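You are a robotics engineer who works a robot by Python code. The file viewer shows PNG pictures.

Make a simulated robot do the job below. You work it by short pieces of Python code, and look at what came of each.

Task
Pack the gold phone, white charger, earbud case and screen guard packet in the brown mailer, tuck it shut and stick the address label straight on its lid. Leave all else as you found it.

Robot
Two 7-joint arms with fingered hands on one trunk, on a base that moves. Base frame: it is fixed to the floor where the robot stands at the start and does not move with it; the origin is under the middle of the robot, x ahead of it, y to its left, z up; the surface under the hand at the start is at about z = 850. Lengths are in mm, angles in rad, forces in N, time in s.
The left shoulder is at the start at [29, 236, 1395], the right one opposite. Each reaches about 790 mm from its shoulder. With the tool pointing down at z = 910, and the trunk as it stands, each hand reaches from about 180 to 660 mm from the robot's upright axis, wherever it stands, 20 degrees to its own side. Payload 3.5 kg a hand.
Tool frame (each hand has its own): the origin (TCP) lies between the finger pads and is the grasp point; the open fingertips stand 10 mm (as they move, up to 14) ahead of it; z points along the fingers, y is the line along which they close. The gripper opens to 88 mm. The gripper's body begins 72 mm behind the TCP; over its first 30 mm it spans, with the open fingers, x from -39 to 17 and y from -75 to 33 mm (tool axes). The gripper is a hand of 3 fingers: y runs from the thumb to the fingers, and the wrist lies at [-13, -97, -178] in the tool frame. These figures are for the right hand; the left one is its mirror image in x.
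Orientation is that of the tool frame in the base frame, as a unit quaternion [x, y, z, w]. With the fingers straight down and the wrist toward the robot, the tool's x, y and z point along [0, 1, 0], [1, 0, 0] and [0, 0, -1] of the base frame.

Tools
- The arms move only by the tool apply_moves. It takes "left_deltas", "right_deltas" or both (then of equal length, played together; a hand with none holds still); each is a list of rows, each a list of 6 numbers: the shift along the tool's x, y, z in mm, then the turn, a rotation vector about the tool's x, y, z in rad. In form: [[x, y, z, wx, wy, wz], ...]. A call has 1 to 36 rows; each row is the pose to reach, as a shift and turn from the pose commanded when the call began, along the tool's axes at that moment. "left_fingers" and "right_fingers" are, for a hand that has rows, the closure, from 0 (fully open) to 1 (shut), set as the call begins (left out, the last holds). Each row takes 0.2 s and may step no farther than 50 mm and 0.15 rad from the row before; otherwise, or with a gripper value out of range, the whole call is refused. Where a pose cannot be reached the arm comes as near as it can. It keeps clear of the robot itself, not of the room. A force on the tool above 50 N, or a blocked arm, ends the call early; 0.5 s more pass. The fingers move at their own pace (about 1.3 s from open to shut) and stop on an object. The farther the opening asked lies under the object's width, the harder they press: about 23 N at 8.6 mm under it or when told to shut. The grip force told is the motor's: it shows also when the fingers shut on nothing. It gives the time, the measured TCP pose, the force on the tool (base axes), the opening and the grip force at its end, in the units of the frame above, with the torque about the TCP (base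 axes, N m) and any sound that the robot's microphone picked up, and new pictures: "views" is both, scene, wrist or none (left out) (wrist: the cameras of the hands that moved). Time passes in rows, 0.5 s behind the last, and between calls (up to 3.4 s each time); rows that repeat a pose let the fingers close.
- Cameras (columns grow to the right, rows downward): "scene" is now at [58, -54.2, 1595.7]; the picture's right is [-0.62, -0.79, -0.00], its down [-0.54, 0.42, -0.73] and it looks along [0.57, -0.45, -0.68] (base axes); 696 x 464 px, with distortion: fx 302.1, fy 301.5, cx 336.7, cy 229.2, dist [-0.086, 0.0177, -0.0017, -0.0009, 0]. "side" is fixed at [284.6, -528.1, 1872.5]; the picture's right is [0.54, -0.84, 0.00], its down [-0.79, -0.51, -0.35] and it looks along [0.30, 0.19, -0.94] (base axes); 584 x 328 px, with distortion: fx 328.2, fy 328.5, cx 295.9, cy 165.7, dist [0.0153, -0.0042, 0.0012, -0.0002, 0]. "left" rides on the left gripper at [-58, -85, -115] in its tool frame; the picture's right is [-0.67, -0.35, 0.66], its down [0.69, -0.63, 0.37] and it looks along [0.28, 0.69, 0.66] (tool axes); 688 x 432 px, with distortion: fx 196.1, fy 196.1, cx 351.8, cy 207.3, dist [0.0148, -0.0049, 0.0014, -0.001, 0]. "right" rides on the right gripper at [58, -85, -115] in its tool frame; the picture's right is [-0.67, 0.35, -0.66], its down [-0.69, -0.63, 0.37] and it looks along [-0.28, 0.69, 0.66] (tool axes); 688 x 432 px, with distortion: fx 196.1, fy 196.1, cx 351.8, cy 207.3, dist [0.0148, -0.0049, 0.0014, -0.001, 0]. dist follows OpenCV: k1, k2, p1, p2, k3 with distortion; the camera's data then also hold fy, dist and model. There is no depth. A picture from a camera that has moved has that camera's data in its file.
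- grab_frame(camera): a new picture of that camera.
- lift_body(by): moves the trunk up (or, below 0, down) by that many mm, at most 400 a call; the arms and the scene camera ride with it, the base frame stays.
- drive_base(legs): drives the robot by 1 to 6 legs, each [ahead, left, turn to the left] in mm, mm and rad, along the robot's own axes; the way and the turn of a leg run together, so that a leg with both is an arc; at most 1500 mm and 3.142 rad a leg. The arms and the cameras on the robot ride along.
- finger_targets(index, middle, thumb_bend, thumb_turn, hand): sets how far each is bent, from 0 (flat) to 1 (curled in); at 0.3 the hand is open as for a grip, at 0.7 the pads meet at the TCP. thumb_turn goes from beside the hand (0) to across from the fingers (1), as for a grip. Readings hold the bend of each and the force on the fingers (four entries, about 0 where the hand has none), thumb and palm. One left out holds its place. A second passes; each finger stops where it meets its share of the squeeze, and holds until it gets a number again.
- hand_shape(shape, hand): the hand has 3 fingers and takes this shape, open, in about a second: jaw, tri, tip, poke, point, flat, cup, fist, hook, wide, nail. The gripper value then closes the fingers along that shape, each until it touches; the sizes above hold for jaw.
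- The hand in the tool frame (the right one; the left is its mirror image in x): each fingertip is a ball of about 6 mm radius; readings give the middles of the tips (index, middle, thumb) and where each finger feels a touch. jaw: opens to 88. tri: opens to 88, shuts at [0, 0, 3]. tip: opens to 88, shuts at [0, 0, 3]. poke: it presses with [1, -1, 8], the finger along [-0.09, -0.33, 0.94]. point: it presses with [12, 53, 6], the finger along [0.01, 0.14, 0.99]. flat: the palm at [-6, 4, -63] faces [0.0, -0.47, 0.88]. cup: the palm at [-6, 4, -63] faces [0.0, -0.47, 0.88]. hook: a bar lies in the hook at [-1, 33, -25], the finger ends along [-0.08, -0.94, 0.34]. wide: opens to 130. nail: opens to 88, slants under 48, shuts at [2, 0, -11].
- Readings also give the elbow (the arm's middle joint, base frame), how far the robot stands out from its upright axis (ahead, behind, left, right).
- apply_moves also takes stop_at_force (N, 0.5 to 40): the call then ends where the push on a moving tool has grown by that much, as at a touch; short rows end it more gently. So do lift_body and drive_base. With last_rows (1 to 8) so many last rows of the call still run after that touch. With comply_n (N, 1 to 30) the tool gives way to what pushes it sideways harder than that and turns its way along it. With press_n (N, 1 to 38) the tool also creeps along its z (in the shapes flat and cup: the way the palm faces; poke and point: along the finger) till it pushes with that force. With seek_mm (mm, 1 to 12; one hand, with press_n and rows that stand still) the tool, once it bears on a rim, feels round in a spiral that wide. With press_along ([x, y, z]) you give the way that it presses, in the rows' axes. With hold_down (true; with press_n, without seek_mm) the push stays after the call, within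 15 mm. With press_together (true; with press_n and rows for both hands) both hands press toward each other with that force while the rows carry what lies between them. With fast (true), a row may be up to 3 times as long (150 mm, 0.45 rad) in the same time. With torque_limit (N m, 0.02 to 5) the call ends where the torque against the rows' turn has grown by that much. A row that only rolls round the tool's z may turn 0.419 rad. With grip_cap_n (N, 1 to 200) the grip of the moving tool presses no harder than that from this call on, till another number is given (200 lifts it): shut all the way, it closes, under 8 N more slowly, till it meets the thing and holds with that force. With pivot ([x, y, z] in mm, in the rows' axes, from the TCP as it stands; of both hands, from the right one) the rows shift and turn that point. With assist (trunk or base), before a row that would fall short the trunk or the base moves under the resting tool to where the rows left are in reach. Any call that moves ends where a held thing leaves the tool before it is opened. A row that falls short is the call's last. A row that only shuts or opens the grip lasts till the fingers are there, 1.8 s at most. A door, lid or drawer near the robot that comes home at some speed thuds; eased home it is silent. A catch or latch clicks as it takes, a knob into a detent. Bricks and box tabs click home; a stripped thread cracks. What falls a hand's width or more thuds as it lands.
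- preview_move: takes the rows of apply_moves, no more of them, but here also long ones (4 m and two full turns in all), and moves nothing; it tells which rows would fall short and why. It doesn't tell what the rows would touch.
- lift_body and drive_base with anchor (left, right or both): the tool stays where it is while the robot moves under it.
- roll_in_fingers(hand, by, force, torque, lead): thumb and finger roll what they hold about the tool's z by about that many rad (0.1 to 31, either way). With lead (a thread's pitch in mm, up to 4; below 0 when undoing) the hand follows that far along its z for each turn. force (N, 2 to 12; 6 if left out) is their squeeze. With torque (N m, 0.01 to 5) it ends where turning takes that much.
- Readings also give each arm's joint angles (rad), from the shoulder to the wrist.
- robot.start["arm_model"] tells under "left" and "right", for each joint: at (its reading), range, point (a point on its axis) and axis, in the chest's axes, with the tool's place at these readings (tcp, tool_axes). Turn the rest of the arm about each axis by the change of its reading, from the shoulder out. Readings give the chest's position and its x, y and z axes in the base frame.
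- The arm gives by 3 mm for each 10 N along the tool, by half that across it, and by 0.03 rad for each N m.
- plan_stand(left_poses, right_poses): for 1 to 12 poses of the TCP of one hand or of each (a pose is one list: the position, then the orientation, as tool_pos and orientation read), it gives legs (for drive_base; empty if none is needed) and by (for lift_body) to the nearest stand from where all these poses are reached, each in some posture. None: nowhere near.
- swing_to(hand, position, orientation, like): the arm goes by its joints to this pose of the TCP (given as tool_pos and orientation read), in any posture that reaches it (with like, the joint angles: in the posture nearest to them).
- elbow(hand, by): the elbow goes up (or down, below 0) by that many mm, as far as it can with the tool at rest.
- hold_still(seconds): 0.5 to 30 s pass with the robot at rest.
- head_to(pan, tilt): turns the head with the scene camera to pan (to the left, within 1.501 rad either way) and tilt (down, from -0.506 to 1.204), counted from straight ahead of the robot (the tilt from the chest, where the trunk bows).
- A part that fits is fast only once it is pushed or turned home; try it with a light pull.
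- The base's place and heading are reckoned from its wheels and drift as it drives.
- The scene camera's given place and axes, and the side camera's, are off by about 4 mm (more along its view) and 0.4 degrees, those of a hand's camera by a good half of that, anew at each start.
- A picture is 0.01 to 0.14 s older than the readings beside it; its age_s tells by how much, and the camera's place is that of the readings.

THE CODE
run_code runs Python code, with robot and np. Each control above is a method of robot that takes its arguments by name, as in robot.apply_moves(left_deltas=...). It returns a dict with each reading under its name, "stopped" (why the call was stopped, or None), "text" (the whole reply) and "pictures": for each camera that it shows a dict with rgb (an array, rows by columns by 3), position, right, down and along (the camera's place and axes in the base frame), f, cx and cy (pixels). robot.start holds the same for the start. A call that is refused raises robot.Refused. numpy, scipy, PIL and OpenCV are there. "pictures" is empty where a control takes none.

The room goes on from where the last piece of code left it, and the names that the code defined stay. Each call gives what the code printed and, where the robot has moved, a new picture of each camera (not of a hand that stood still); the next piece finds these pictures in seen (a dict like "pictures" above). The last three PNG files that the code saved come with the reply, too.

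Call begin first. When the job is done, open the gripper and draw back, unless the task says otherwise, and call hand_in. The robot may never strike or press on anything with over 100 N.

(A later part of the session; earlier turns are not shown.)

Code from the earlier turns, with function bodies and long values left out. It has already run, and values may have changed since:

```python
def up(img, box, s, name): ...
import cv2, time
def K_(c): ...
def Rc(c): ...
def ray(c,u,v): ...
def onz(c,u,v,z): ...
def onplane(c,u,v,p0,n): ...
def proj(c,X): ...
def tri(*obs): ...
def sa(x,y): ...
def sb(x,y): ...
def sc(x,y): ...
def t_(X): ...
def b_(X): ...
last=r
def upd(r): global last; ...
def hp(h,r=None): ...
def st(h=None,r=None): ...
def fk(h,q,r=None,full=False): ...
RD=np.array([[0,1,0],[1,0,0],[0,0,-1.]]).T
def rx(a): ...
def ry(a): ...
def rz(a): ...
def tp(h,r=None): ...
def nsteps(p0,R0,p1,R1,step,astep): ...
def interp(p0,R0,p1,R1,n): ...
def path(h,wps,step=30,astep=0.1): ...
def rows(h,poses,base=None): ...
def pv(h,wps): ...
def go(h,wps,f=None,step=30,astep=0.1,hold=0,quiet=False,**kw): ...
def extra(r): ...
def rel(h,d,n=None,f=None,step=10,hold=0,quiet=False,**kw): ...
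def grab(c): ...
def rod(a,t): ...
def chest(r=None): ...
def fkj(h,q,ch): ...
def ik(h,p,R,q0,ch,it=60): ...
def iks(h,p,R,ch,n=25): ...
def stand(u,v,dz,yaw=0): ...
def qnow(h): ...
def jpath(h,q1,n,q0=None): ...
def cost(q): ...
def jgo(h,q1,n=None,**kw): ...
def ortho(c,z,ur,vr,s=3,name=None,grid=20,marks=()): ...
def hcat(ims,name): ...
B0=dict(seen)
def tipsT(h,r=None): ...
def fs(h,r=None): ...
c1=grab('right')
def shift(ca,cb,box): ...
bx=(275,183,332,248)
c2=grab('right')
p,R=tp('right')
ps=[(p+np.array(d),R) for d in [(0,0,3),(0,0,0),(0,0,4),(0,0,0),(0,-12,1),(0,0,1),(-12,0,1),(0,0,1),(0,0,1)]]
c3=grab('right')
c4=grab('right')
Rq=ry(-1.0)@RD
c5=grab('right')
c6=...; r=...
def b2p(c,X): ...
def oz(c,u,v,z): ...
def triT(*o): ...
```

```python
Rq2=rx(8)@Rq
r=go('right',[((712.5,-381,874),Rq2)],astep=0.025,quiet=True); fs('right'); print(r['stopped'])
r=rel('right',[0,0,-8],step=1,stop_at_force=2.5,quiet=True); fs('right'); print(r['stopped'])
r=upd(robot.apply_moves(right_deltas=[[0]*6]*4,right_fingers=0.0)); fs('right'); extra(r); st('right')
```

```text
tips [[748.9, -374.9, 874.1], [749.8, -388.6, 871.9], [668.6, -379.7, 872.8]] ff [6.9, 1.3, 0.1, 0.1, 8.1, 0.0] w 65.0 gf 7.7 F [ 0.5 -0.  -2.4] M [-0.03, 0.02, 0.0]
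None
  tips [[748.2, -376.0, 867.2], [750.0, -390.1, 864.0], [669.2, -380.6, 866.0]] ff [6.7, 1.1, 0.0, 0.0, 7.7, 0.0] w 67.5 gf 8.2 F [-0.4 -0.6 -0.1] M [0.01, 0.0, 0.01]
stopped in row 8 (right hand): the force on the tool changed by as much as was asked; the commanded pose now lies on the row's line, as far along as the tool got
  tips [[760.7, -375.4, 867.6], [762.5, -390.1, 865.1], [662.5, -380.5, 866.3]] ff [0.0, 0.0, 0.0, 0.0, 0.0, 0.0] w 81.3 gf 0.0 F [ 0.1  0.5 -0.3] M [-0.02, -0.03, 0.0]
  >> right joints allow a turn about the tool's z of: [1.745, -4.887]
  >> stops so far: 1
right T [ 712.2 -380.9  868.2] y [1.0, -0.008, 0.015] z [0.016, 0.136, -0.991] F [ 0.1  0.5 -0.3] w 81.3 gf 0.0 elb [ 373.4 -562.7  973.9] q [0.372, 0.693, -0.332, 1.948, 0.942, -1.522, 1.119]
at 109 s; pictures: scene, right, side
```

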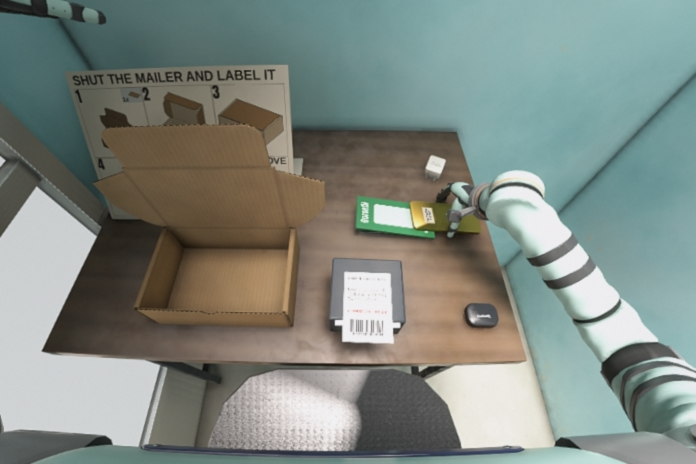

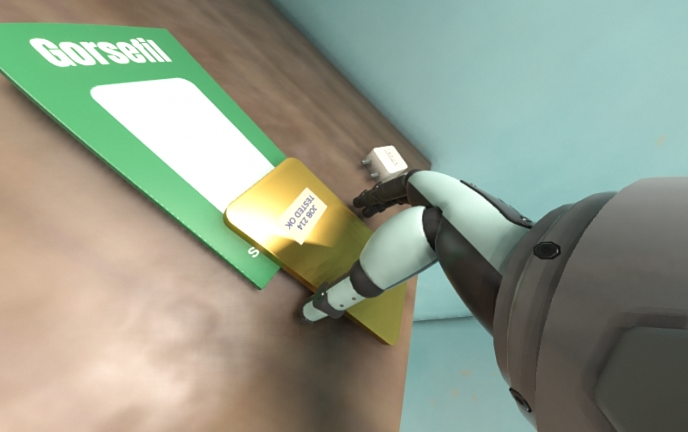

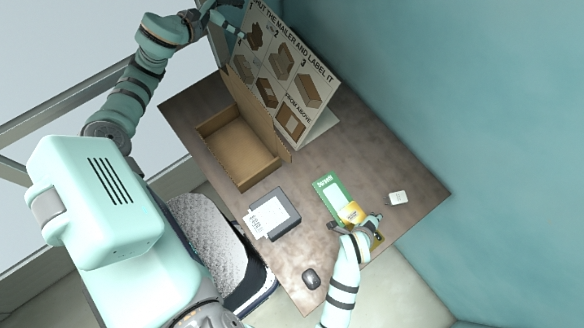

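```python
r=upd(robot.apply_moves(right_deltas=[[0,-2,2.5,0,0,0],[0,-2,5,0,0,0],[0,-2,5,0,0,0]])); fs('right')
r=upd(robot.apply_moves(right_deltas=[[0]*6]*10,right_fingers=1.0,grip_cap_n=11)); fs('right')
c1=grab('right')
r=go('right',[(tp('right')[0]+[0,0,10],None,3),((712,-381,882),Rq,4)],astep=0.03,quiet=True); fs('right'); print(r['stopped'])
c2=grab('right'); print(shift(c1,c2,bx))
r=upd(robot.hold_still(seconds=5)); fs('right'); c3=grab('right'); print(shift(c2,c3,bx))
```

```text
tips [[757.7, -373.2, 861.8], [759.5, -387.9, 859.3], [659.5, -378.3, 860.8]] ff [0.0, 0.0, 0.1, 0.0, 0.0, 0.0] w 81.3 gf 0.1 F [ 0.5 -0.1 -0.1] M [-0.02, -0.04, -0.01]
  tips [[747.5, -374.1, 859.9], [748.7, -387.3, 859.2], [668.7, -377.9, 858.3]] ff [5.9, 3.9, 0.1, 0.0, 9.9, 0.0] w 69.3 gf 11.1 F [ 0.9 -0.4 -1.3] M [0.03, -0.02, 0.01]
  tips [[752.0, -377.0, 879.3], [753.2, -390.1, 880.4], [673.2, -381.3, 878.1]] ff [6.1, 3.9, 0.1, 0.0, 9.9, 0.0] w 69.3 gf 10.8 F [-0.7 -0.  -2.2] M [-0.02, -0.01, -0.03]
None
[0.02, 0.99]
  tips [[752.8, -375.6, 879.8], [752.9, -390.1, 879.9], [672.7, -381.2, 879.9]] ff [6.5, 3.6, 0.0, 0.0, 9.9, 0.0] w 66.7 gf 11.0 F [-1.  -0.2 -1.5] M [-0.01, -0.01, -0.02]
[1.55, -1.07]
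at 121 s; pictures: scene, right, side
```

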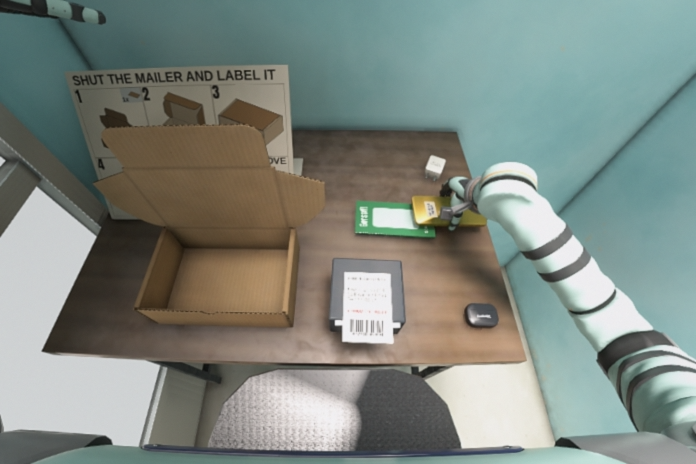

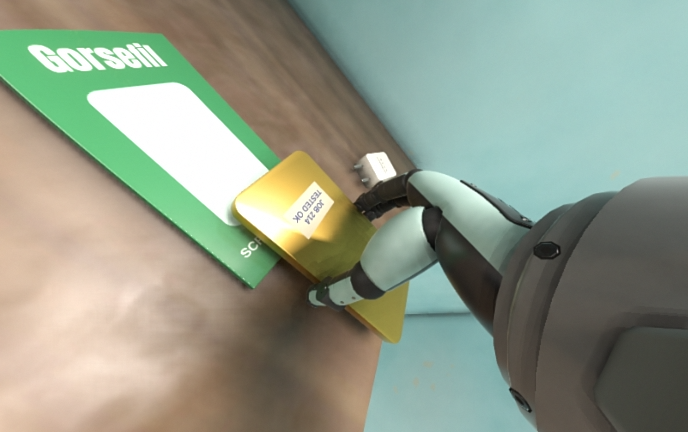

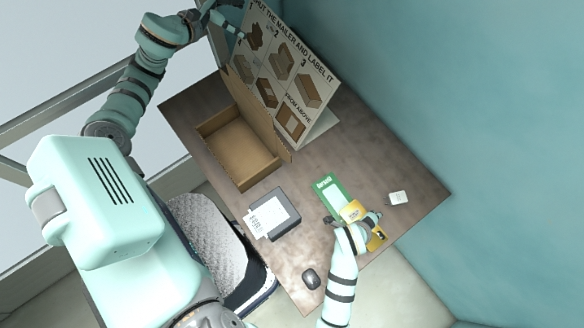

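```python
r=go('right',[((700,-370,975),Rq,15),((600,-260,985),Rq,20)]); fs('right'); c7=grab('right')
if not r['stopped']:
    r=go('right',[((560,-120,985),Rq,20)]); fs('right'); c8=grab('right'); cs=grab('scene')
    hcat([ortho(c,932,(460,670),(-100,200),2.5,grid=20) for c in [c8,cs]],'a.png')
```

```text
right T [ 599.2 -260.2  985.3] y [1.0, -0.0, 0.021] z [0.021, -0.005, -1.0] F [-0.1 -0.1 -1.5] w 70.0 gf 11.2 elb [ 486.5 -536.8 1047.6] q [0.853, 0.724, -0.805, 2.456, 1.566, -2.571, 2.372]
  >> right joints allow a turn about the tool's z of: [0.0, -3.316]
  >> stops so far: 1
  tips [[638.2, -254.6, 981.9], [638.8, -268.7, 982.0], [557.8, -259.8, 981.7]] ff [5.9, 3.8, 0.1, 0.0, 9.8, 0.1] w 70.0 gf 11.2 F [-0.1 -0.1 -1.5] M [-0.0, 0.01, 0.0]
right T [ 560.3 -119.8  983.7] y [1.0, -0.002, 0.016] z [0.016, 0.001, -1.0] F [-0.2  0.  -2. ] w 70.0 gf 10.7 elb [ 581.  -396.2 1176.2] q [1.522, 0.426, -1.379, 2.238, 1.721, -2.372, 2.925]
  >> right joints allow a turn about the tool's z of: [0.0, -3.316]
  >> stops so far: 1
  tips [[599.2, -114.3, 980.1], [599.8, -128.4, 980.1], [520.6, -120.2, 980.5]] ff [5.8, 3.9, 0.0, 0.0, 9.7, 0.1] w 70.0 gf 10.7 F [-0.2  0.  -2. ] M [-0.01, 0.02, -0.01]
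at 127 s; pictures: scene, right, side, a.png
```

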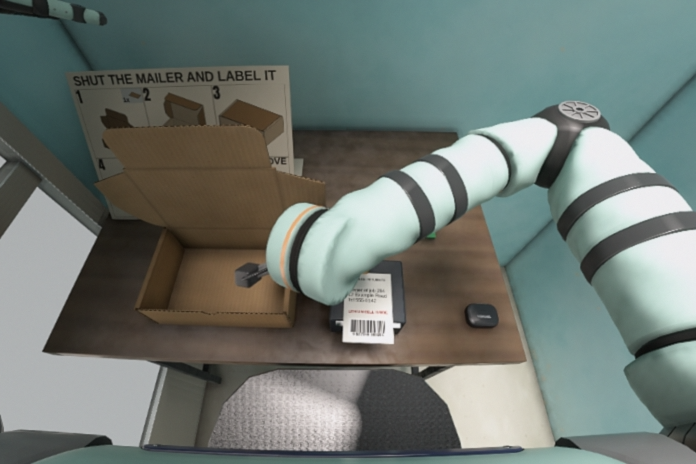

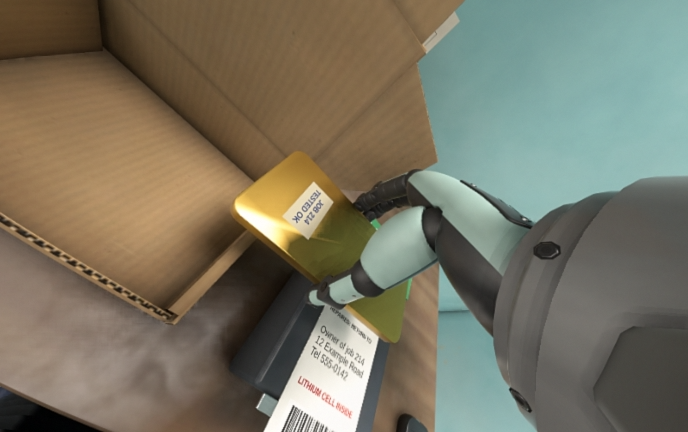

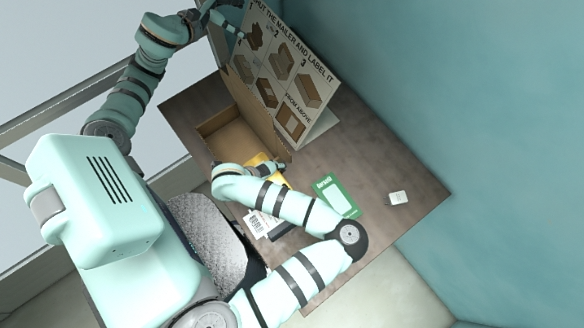

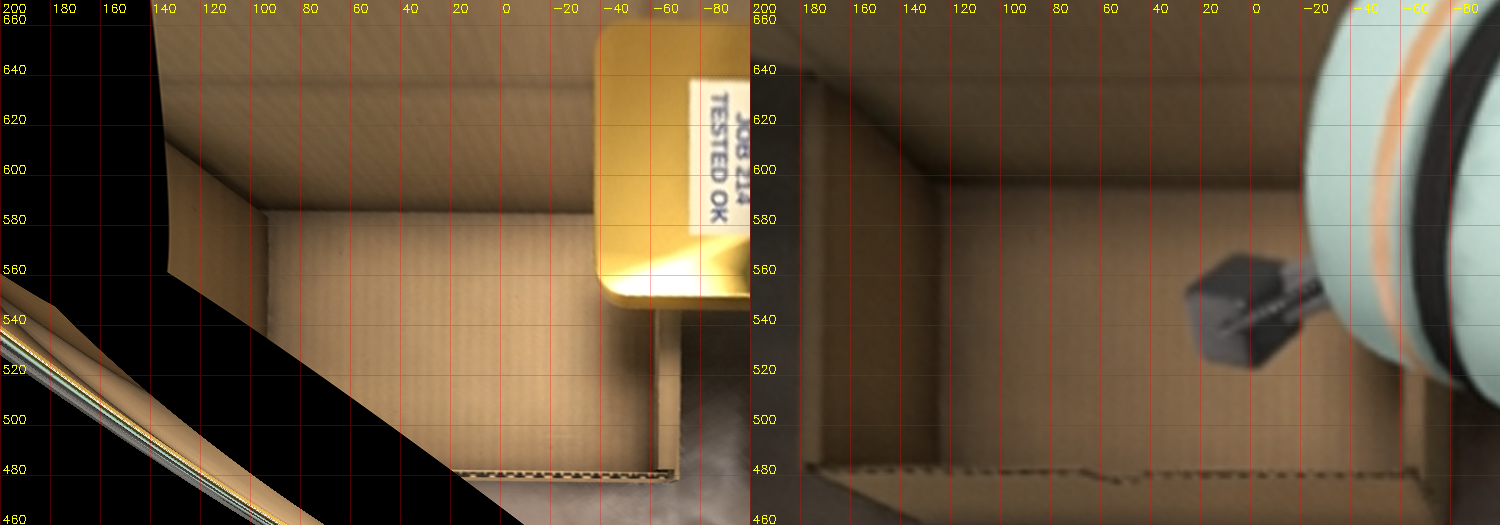

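```python
print(pv('right',[((568,54,985),Rq),((568,54,866),Rq)]))
r=go('right',[((568,54,980),Rq,20)]); fs('right'); st('left')
if not r['stopped']:
    r=go('right',[((568,54,905),Rq,12)]); fs('right')
```

```text
every row is in reach
right fingertips at the last pose, as now bent (base frame): [[592.0, -148.0, 864.0], [588.0, -161.0, 864.0], [515.0, -126.0, 863.0]]
right T [569.6  54.  980.4] y [1.0, -0.002, 0.014] z [0.014, -0.0, -1.0] F [ 0.3  0.5 -2.1] w 70.1 gf 11.0 elb [ 543.5 -232.7 1188.5] q [1.709, -0.08, -1.374, 1.541, 1.621, -2.133, 2.674]
  >> right joints allow a turn about the tool's z of: [0.175, -2.967]
  >> stops so far: 1
  tips [[608.6, 59.5, 976.8], [609.1, 45.4, 976.8], [529.9, 53.6, 977.2]] ff [5.9, 3.9, 0.0, 0.0, 9.9, 0.1] w 70.1 gf 11.0 F [ 0.3  0.5 -2.1] M [0.01, -0.01, -0.02]
left T [ 705.4  148.2 1264.1] y [0.505, 0.863, -0.014] z [0.761, -0.453, -0.464] F [-0.1 -0.3  0.8] w 87.6 gf 0.0 elb [ 466.8  305.3 1105.2] q [0.85, 0.946, 0.126, 2.342, 1.545, -2.428, 2.911]
right T [566.2  54.8 905.1] y [1.0, 0.007, 0.024] z [0.024, -0.0, -1.0] F [ 0.3  0.5 -1.2] w 70.8 gf 11.4 elb [ 536.1 -226.1 1165.1] q [1.663, -0.141, -1.571, 1.463, 1.461, -1.908, 2.646]
  >> right joints allow a turn about the tool's z of: [0.175, -1.571]
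  >> stops so far: 1
  tips [[605.5, 58.8, 901.9], [605.9, 46.6, 901.9], [525.4, 54.7, 901.0]] ff [6.0, 3.8, 0.0, 0.0, 9.8, 0.0] w 70.8 gf 11.4 F [ 0.3  0.5 -1.2] M [-0.03, -0.0, -0.01]
at 131 s; pictures: scene, right, side
```

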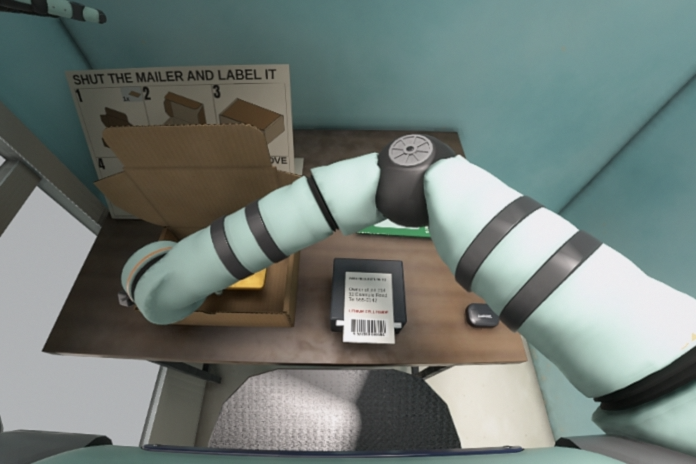

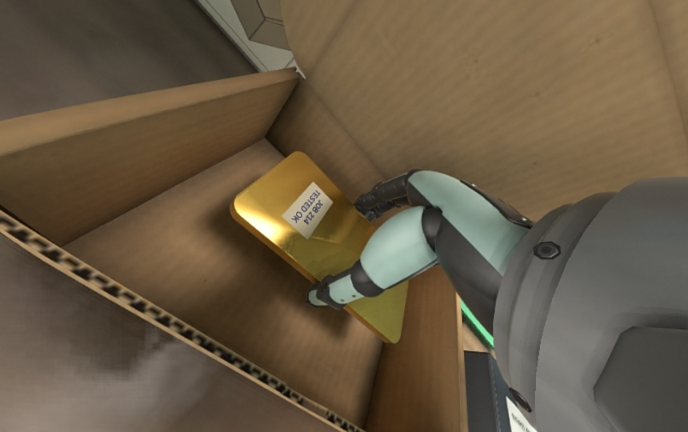

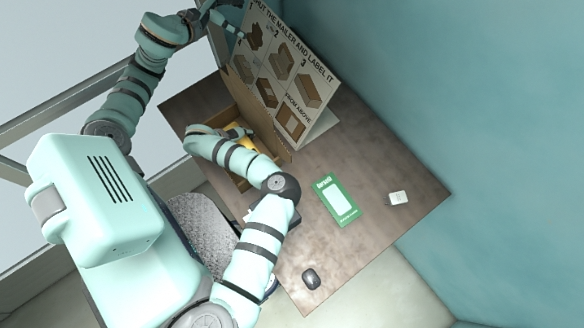

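```python
r=go('right',[((569,54,875),Rq,8)],stop_at_force=4,quiet=True); fs('right'); print(r['stopped'])
r=rel('right',[0,0,-16],step=1.5,stop_at_force=3,quiet=True); fs('right'); print(r['stopped'],tp('right')[0])
if tp('right')[0][2]<868:
    r=rel('right',[0,0,1],n=1,f=0.06,hold=4,quiet=True); fs('right'); extra(r)
    r=go('right',[((568,54,900),Rq,8),((565,54,985),Rq,20)]); 
    c9=grab('right'); ortho(c9,862,(470,650),(-80,190),3,'a.png')
```

```text
tips [[606.9, 58.0, 871.8], [607.2, 45.8, 871.8], [526.8, 54.6, 871.7]] ff [6.2, 3.7, 0.0, 0.0, 9.8, 0.1] w 70.8 gf 11.2 F [-0.  -0.9 -1.8] M [0.02, 0.02, 0.0]
None
  tips [[607.6, 58.8, 859.4], [608.0, 44.3, 859.2], [527.8, 54.1, 859.2]] ff [6.3, 4.4, 0.0, 0.0, 10.6, 0.0] w 71.0 gf 11.3 F [0.9 0.3 0.1] M [0.02, 0.01, -0.02]
stopped in row 11 (right hand): the force on the tool changed by as much as was asked; the commanded pose now lies on the row's line, as far along as the tool got [568.7  53.9 863. ]
  tips [[613.8, 59.8, 860.1], [616.2, 44.4, 861.0], [522.0, 54.0, 861.0]] ff [0.1, 0.0, 0.0, 0.0, 0.0, 0.1] w 82.8 gf 0.0 F [ 1.  -0.4 -0.7] M [0.0, -0.03, -0.01]
  >> right joints allow a turn about the tool's z of: [0.175, -1.396]
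  >> stops so far: 1
right T [564.6  53.5 984.8] y [1.0, -0.003, 0.014] z [0.014, -0.0, -1.0] F [ 0.3  1.  -0.4] w 81.4 gf 0.0 elb [ 538.3 -222.4 1249.9] q [1.93, -0.056, -1.524, 1.55, 1.705, -1.866, 2.658]
  >> right joints allow a turn about the tool's z of: [0.0, -2.967]
  >> stops so far: 1
at 139 s; pictures: scene, right, side, a.png
```

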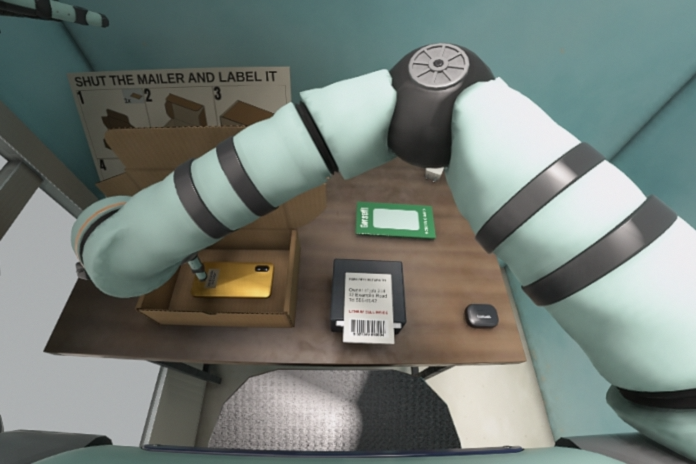

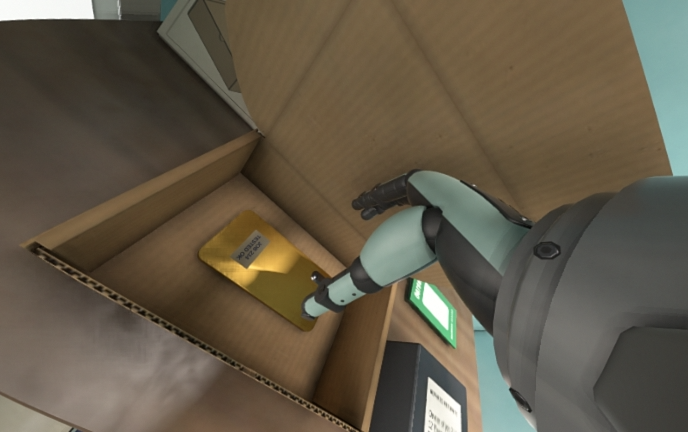

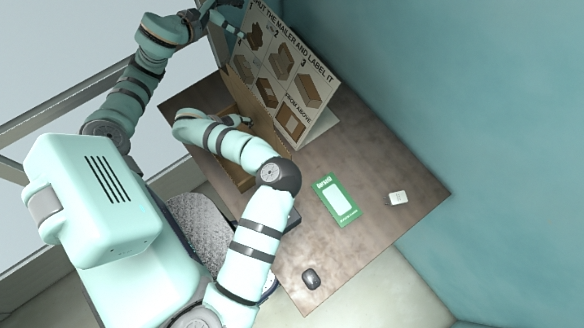

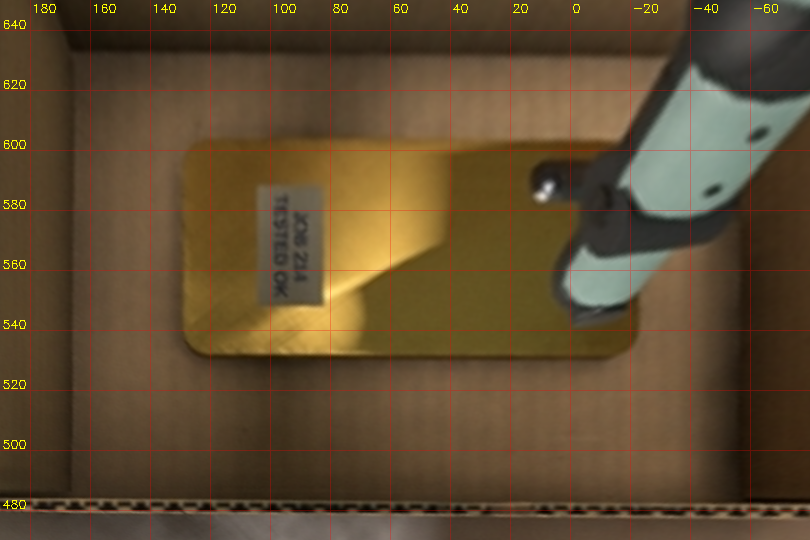

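```python
r=go('right',[((560,-120,990),Rq),((610,-280,990),Rq),((690,-300,960),Rq)],step=25)
r=upd(robot.hand_shape(shape='wide',hand='right')); fs('right'); print(r['right_fingertips'])
r=upd(robot.apply_moves(right_deltas=[[0]*6]*4,right_fingers=0.2)); print(r['right_grip_width'],r['right_fingertips'])
c1=grab('right')
r=go('right',[((708,-270,920),Rq)],step=15); c2=grab('right')
hcat([ortho(c,865,(640,780),(-380,-160),3,grid=20) for c in [c1,c2]],'a.png')
```

```text
right T [ 691.5 -301.2  958.8] y [1.0, 0.008, 0.016] z [0.016, -0.001, -1.0] F [-0.9  0.3 -0.3] w 81.4 gf 0.0 elb [ 513.8 -569.  1243.6] q [1.581, 1.103, -1.662, 2.173, 1.159, -1.368, 2.061]
  >> right joints allow a turn about the tool's z of: [0.873, -0.698]
  >> stops so far: 1
  tips [[761.7, -295.8, 971.9], [761.3, -309.3, 970.4], [622.0, -301.1, 968.9]] ff [0.0, 0.0, 0.0, 0.0, 0.0, 0.0] w 128.0 gf 0.0 F [ 0.5  0.5 -1. ] M [-0.03, 0.01, 0.01]
[[4.7, 69.7, -11.8], [-8.8, 69.2, -10.3], [0.3, -70.1, -11.4]]
105.6 [[5.4, 56.8, -1.4], [-9.1, 58.0, -1.1], [-0.1, -57.9, -2.7]]
right T [ 707.5 -267.8  920.9] y [1.0, -0.003, 0.016] z [0.016, -0.002, -1.0] F [0.2 0.1 0.5] w 105.6 gf 0.0 elb [ 539.8 -533.9 1217.2] q [1.52, 0.937, -1.669, 2.037, 1.1, -1.386, 2.119]
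  >> right joints allow a turn about the tool's z of: [1.571, -0.873]
  >> stops so far: 1
at 147 s; pictures: scene, right, side, a.png
```

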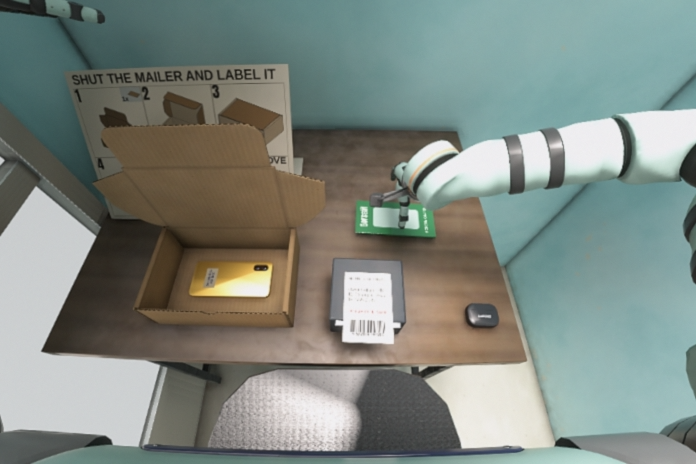

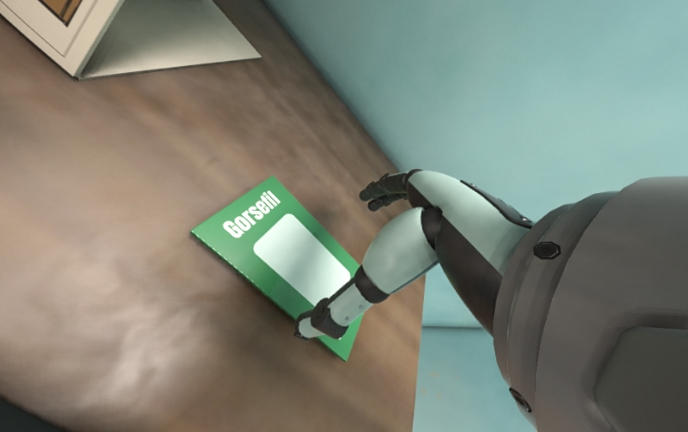

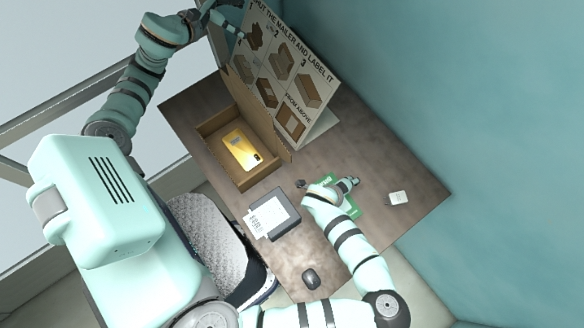

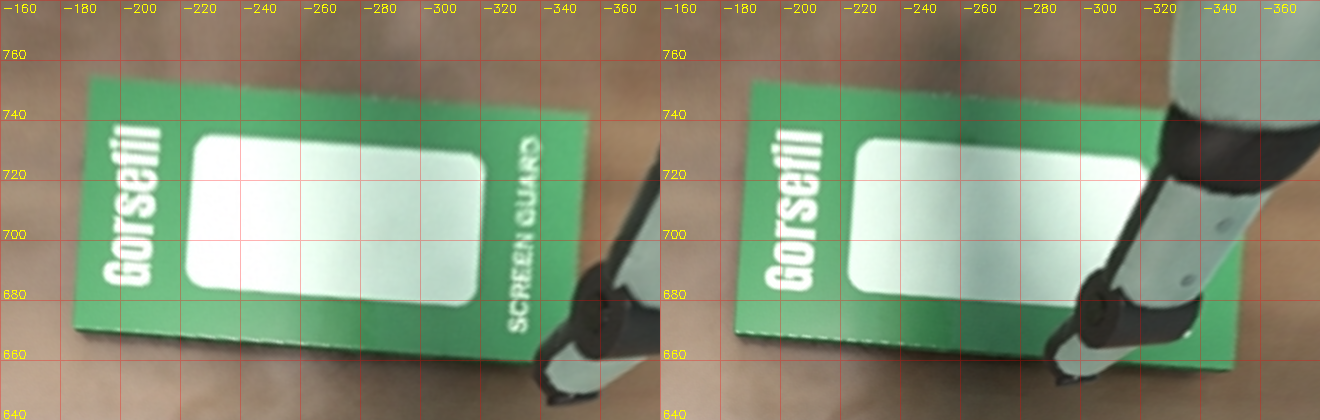

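```python
Rp=rz(-4.1)@Rq
go('right',[((705.5,-270,885),Rp)],step=12,quiet=True)
r=go('right',[((705.5,-270,861),Rp)],step=4,stop_at_force=3,quiet=True); fs('right'); print(r['stopped'])
r=upd(robot.apply_moves(right_deltas=[[0]*6]*8,right_fingers=1.0,grip_cap_n=8)); fs('right')
c1=grab('right')
r=rel('right',[0,0,15],step=3,hold=2,quiet=True); fs('right'); print(r['stopped'])
c2=grab('right'); print(shift(c1,c2,(235,170,290,235)))
```

```text
tips [[762.5, -269.1, 866.0], [762.8, -283.3, 864.0], [647.0, -266.4, 863.6]] ff [0.1, 0.1, 0.1, 0.1, 0.0, 0.0] w 105.6 gf 0.0 F [ 0.4  0.8 -0.2] M [0.03, 0.0, 0.02]
None
  tips [[754.1, -269.0, 860.5], [749.0, -283.4, 860.4], [656.6, -266.1, 859.1]] ff [5.5, 3.7, 0.1, 0.1, 8.6, 0.1] w 81.1 gf 8.0 F [ 0.4 -0.4  2.9] M [0.02, 0.02, 0.03]
  tips [[753.7, -268.4, 874.6], [748.6, -282.9, 874.6], [656.1, -265.5, 873.4]] ff [4.9, 3.3, 0.1, 0.1, 8.1, 0.1] w 81.0 gf 8.5 F [-0.6 -0.2 -0.1] M [0.03, 0.02, 0.03]
None
[-3.11, 3.7]
at 154 s; pictures: scene, right, side
```

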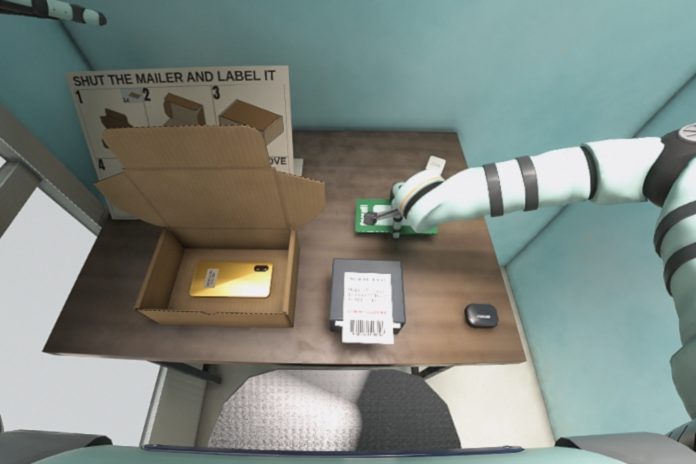

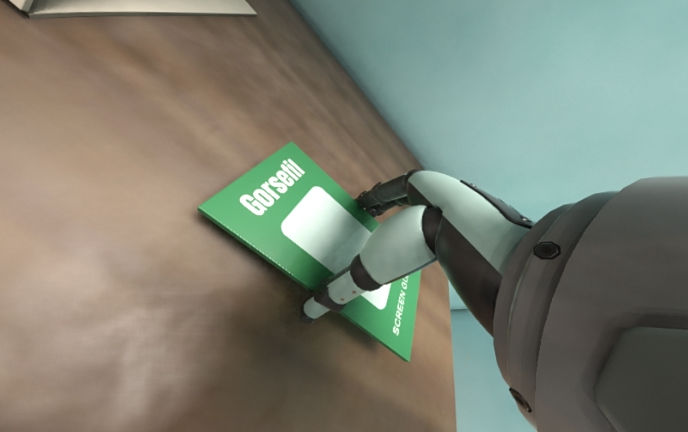

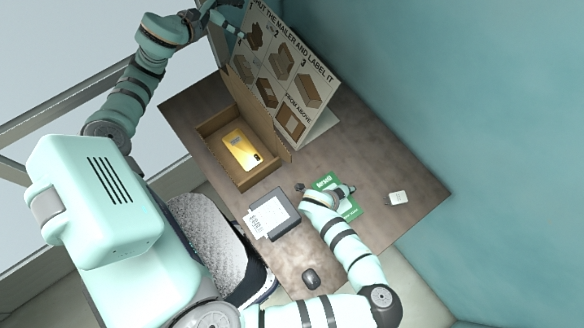

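```python
hcat([cv2.resize(c['rgb'][130:370,190:430],None,fx=3.3,fy=3.3,interpolation=cv2.INTER_CUBIC) for c in (c1,c2)],'a.png')
print(last['right_fingertips'])
```

```text
[[5.1, 47.9, 2.8], [-9.7, 43.9, 2.7], [0.6, -49.6, 1.8]]
at 154 s; pictures: a.png
```

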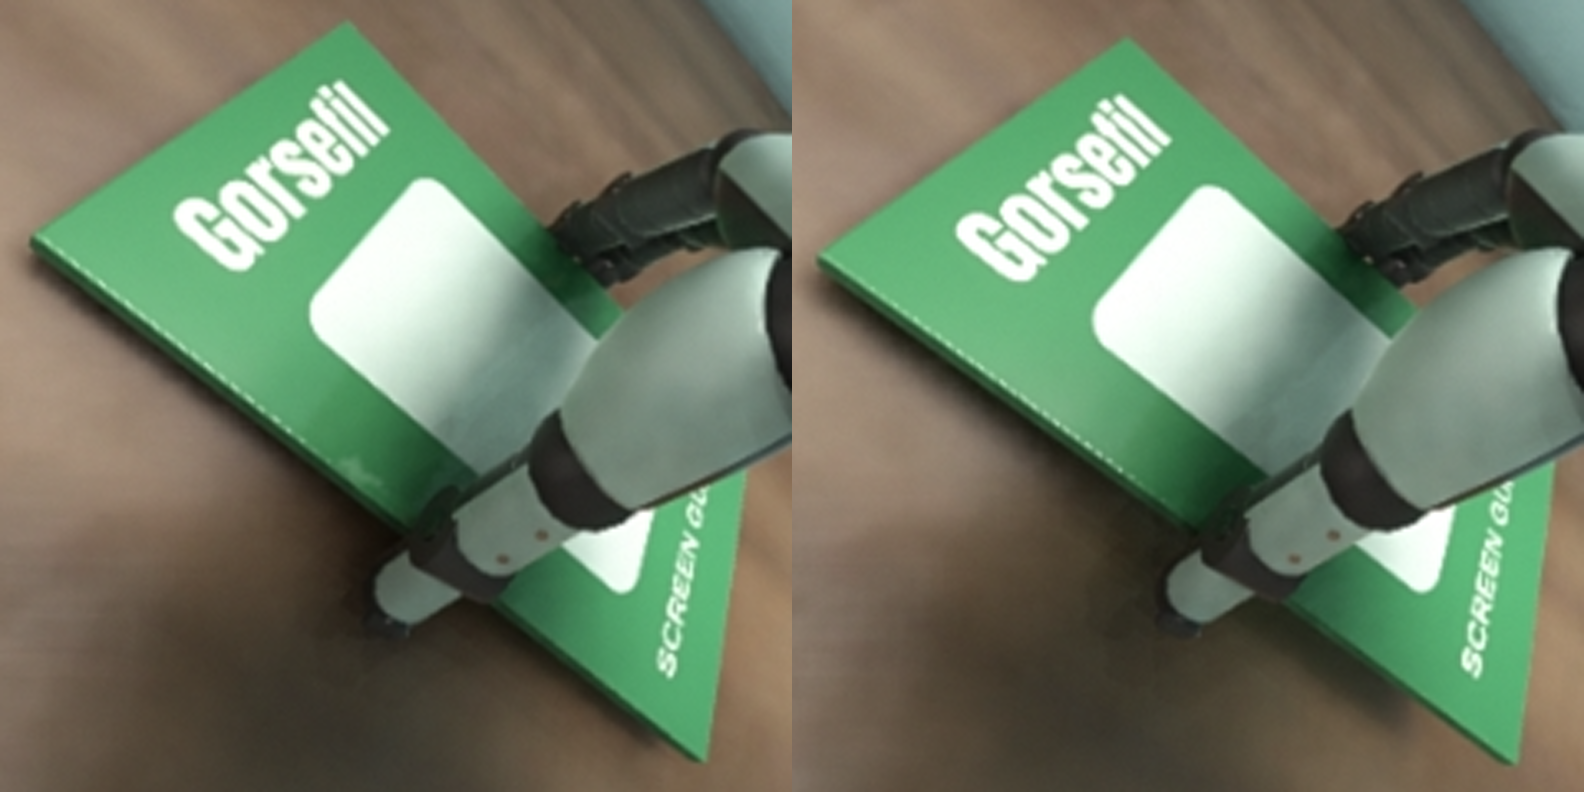

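```python
bp=(235,170,290,235)
r=upd(robot.hold_still(seconds=4)); fs('right'); c3=grab('right'); print(shift(c2,c3,bp))
r=go('right',[((705,-272,900),Rq,8)],quiet=True); fs('right'); c4=grab('right'); s=shift(c2,c4,bp); print(s)
if not r['stopped'] and np.hypot(*s)<3.5:
    r=go('right',[((690,-280,980),Rq,15),((600,-270,988),Rq,20),((560,-120,988),Rq,20),((566,54,982),Rq,20)]); fs('right')
    c5=grab('right'); print(shift(c2,c5,bp))
```

```text
tips [[753.7, -268.4, 874.5], [748.6, -282.9, 874.5], [656.1, -267.0, 873.2]] ff [5.3, 3.8, 0.0, 0.0, 9.0, 0.0] w 81.9 gf 7.8 F [-0.4  0.4 -0.7] M [0.02, -0.02, -0.03]
[-2.08, 4.52]
  tips [[753.5, -268.1, 898.3], [749.4, -282.9, 898.3], [656.0, -274.0, 897.6]] ff [5.3, 3.7, 0.1, 0.1, 8.9, 0.1] w 81.9 gf 7.9 F [-0.1  1.  -0.5] M [-0.04, -0.0, 0.0]
[-2.51, 5.31]
at 159 s; pictures: scene, right, side
```

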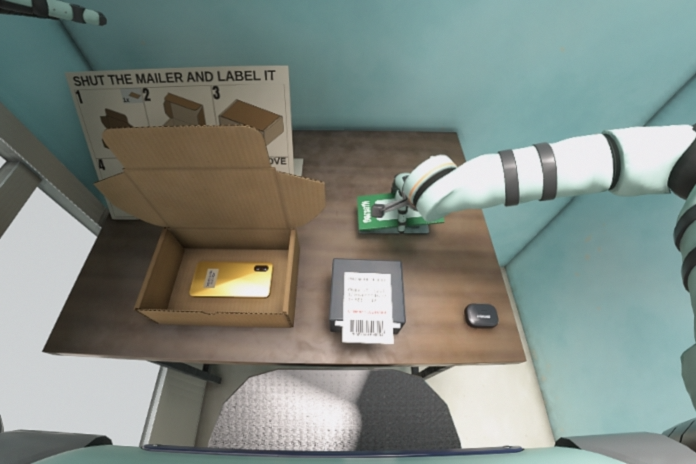

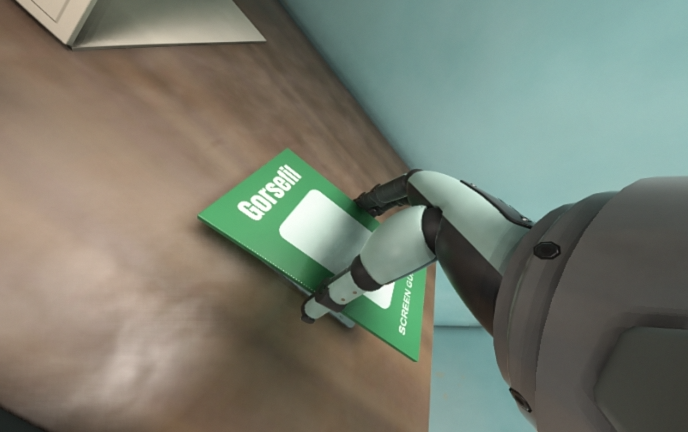

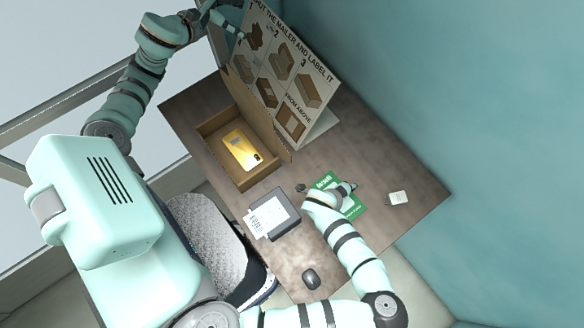

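```python
up(seen['scene']['rgb'],(330,160,480,260),8,'a.png')
up(seen['right']['rgb'],(180,130,440,380),4.5,'b.png')
print(last['right_fingertips'])
```

```text
[[5.1, 47.9, 2.8], [-9.7, 43.9, 2.7], [-0.9, -49.5, 1.9]]
at 159 s; pictures: a.png, b.png
```

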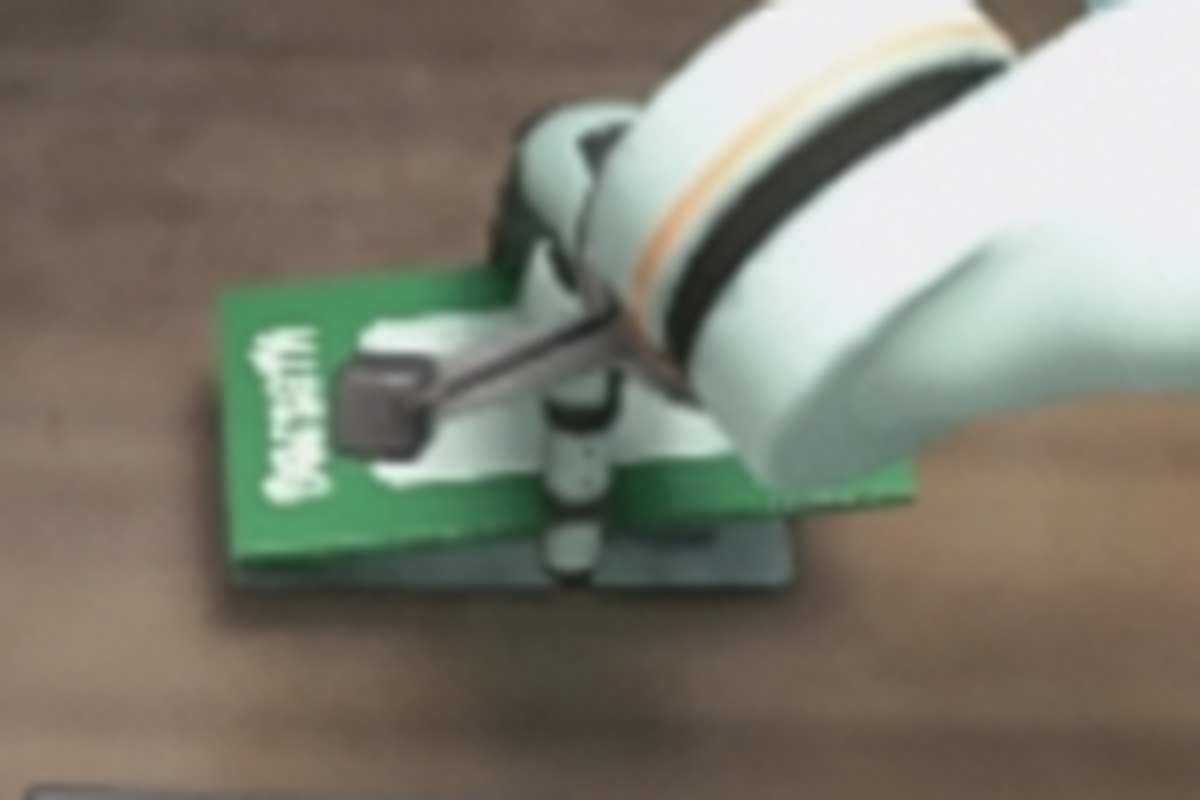

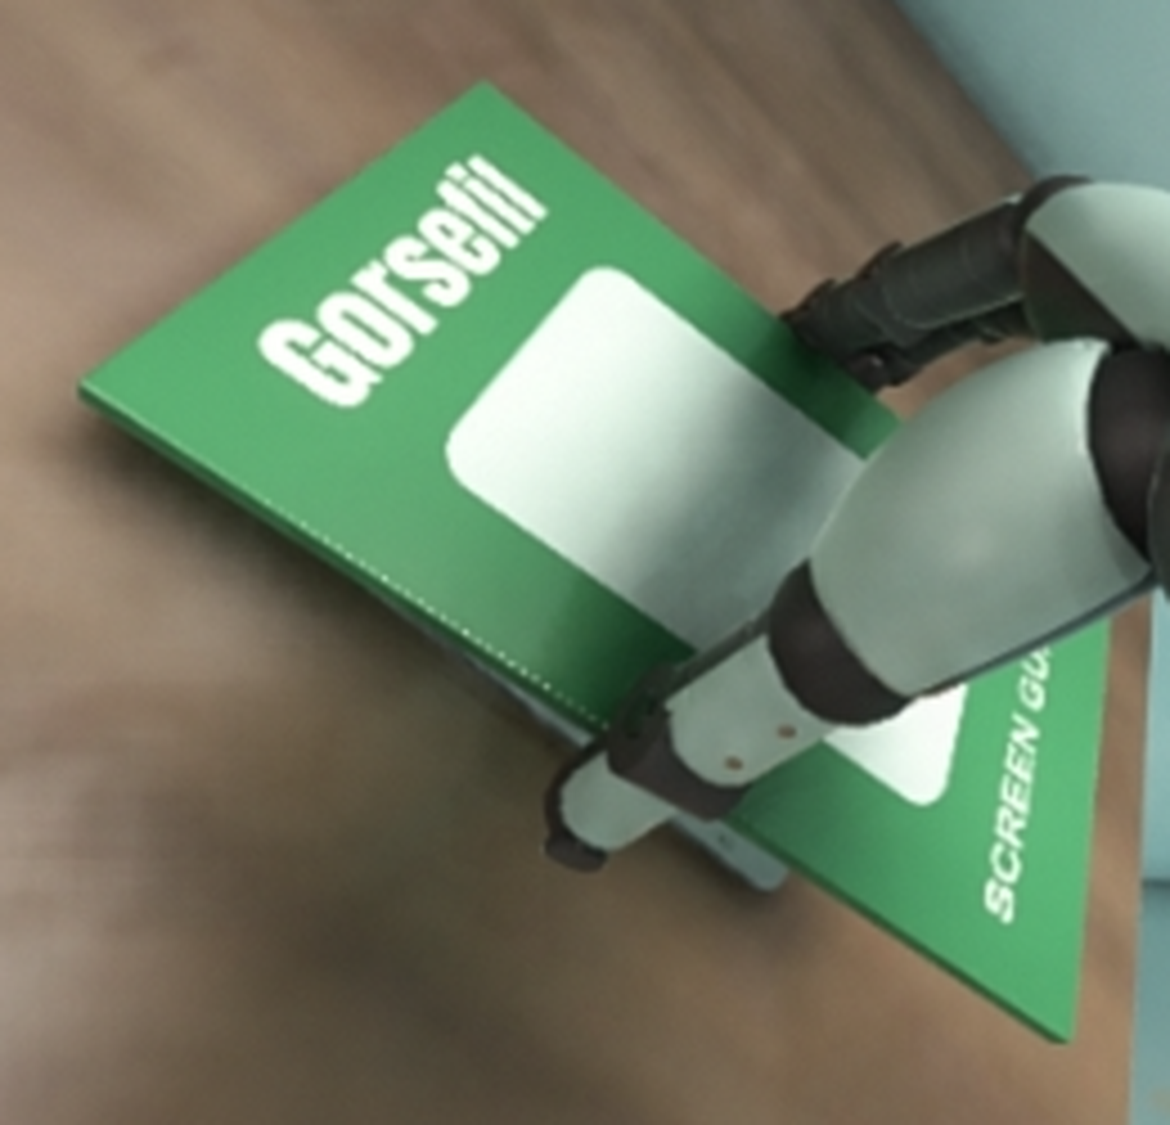

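```python
for k in range(3):
    r=upd(robot.hold_still(seconds=4)); fs('right'); c5=grab('right'); print(shift(c4,c5,bp),r['right_fingertips'])
```

```text
tips [[753.5, -268.3, 897.9], [749.1, -282.0, 896.2], [656.1, -274.0, 897.6]] ff [4.9, 4.0, 0.1, 0.0, 8.6, 0.1] w 82.4 gf 8.0 F [ 0.4 -1.1 -0.6] M [-0.01, 0.01, 0.01]
[0.24, -0.9] [[5.1, 47.9, 2.8], [-8.6, 43.5, 4.4], [-0.9, -49.5, 1.9]]
  tips [[753.5, -268.3, 897.9], [749.1, -282.0, 896.2], [656.4, -273.1, 897.5]] ff [5.1, 3.8, 0.0, 0.0, 8.9, 0.1] w 82.8 gf 8.2 F [-0.2 -0.4  0. ] M [-0.02, -0.03, 0.01]
[0.33, -1.88] [[5.1, 47.9, 2.8], [-8.6, 43.5, 4.4], [0.0, -49.2, 2.0]]
  tips [[751.6, -268.9, 897.7], [748.5, -282.8, 897.5], [656.4, -273.1, 897.5]] ff [6.4, 3.2, 0.0, 0.0, 9.4, 0.0] w 84.3 gf 7.7 F [-0.6 -0.6  0.1] M [-0.01, 0.04, 0.04]
[-2.45, 3.18] [[4.5, 46.0, 3.0], [-9.4, 42.9, 3.1], [0.0, -49.2, 2.0]]
at 171 s; pictures: scene, side
```

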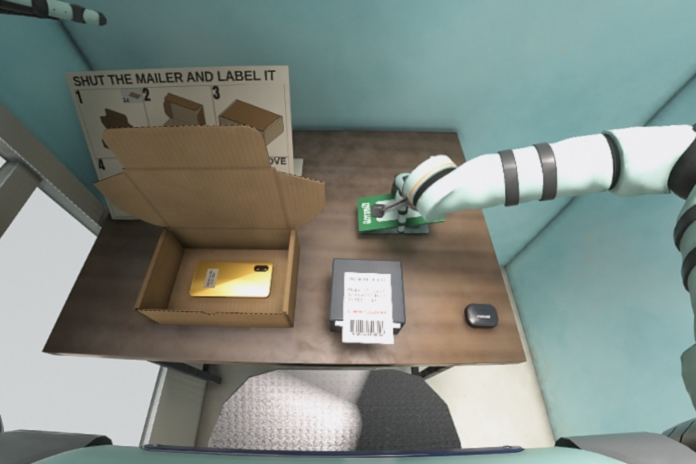

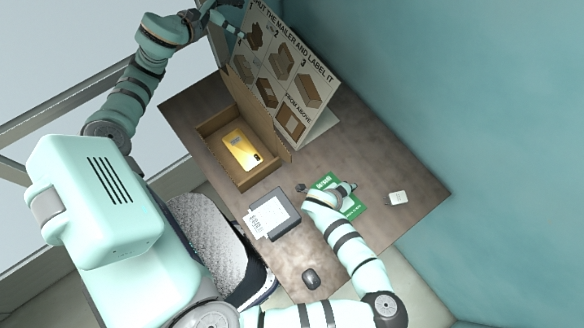

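```python
c=seen['scene']
print(oz(c,330+232/8,160+587/8,858),oz(c,330+795/8,160+585/8,858))
c=c4
print(oz(c,180+765/4.5,130+890/4.5,858),oz(c,180+480/4.5,130+672/4.5,858))
r=go('right',[((705.5,-270,872),rz(-2)@rx(6)@Rq,6)],astep=0.03,quiet=True); fs('right'); print(r['stopped'])
c6=grab('right')
```

```text
[ 673.5 -192.8  858. ] [ 673.7 -341.5  858. ]
[ 674.1 -336.9  858. ] [ 674.2 -263.1  858. ]
  tips [[751.8, -265.8, 870.9], [749.9, -279.0, 869.2], [656.6, -267.5, 869.3]] ff [5.7, 3.4, 0.1, 0.0, 8.9, 0.0] w 84.3 gf 8.2 F [-0.6 -1.  -0.9] M [0.02, 0.01, 0.0]
None
at 173 s; pictures: scene, right, side
```

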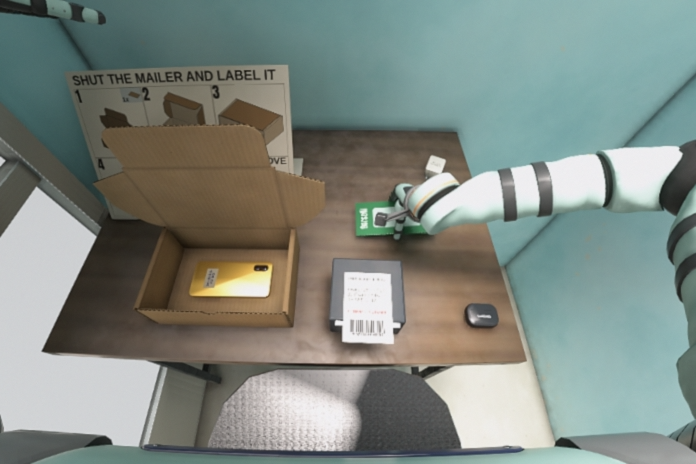

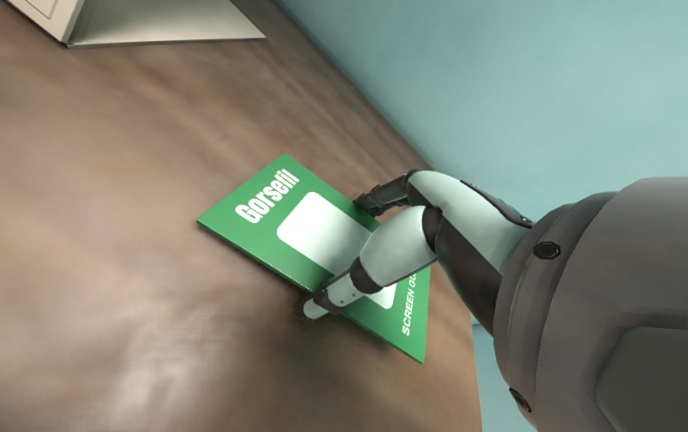

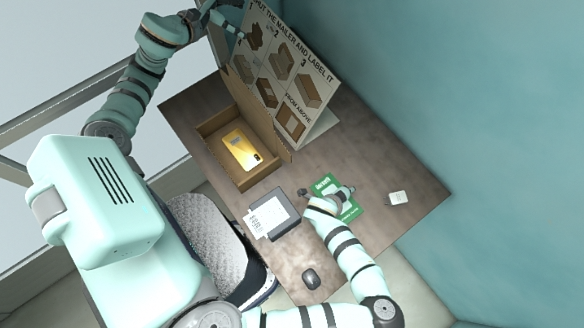

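```python
r=go('right',[((711,-268,871),rx(5)@Rq,4),((711,-268,864),rx(2)@Rq,2)],astep=0.02,quiet=True,stop_at_force=3); fs('right'); print(r['stopped'])
r=upd(robot.apply_moves(right_deltas=[[0]*6]*4,right_fingers=0.2)); fs('right')
r=go('right',[((710,-268,890),Rq,8)],quiet=True); fs('right')
c1=grab('right'); ortho(c1,865,(640,780),(-380,-160),4,'a.png')
```

```text
tips [[758.5, -263.4, 861.7], [754.7, -277.1, 859.8], [661.9, -268.0, 860.5]] ff [6.6, 4.8, 0.0, 0.0, 9.6, 0.1] w 84.6 gf 7.9 F [0.8 0.2 0.2] M [0.05, -0.01, 0.0]
None
  tips [[768.0, -263.7, 865.7], [769.6, -277.8, 865.5], [652.8, -267.7, 865.1]] ff [0.1, 0.0, 0.0, 0.0, 0.0, 0.1] w 100.1 gf 0.1 F [0.2 0.1 1.1] M [0.03, 0.01, -0.01]
  tips [[765.2, -263.1, 892.6], [767.0, -277.2, 893.0], [650.0, -268.2, 892.1]] ff [0.0, 0.0, 0.0, 0.0, 0.1, 0.0] w 100.1 gf 0.0 F [-0.5  0.4  0.6] M [-0.02, 0.02, -0.05]
at 181 s; pictures: scene, right, side, a.png
```

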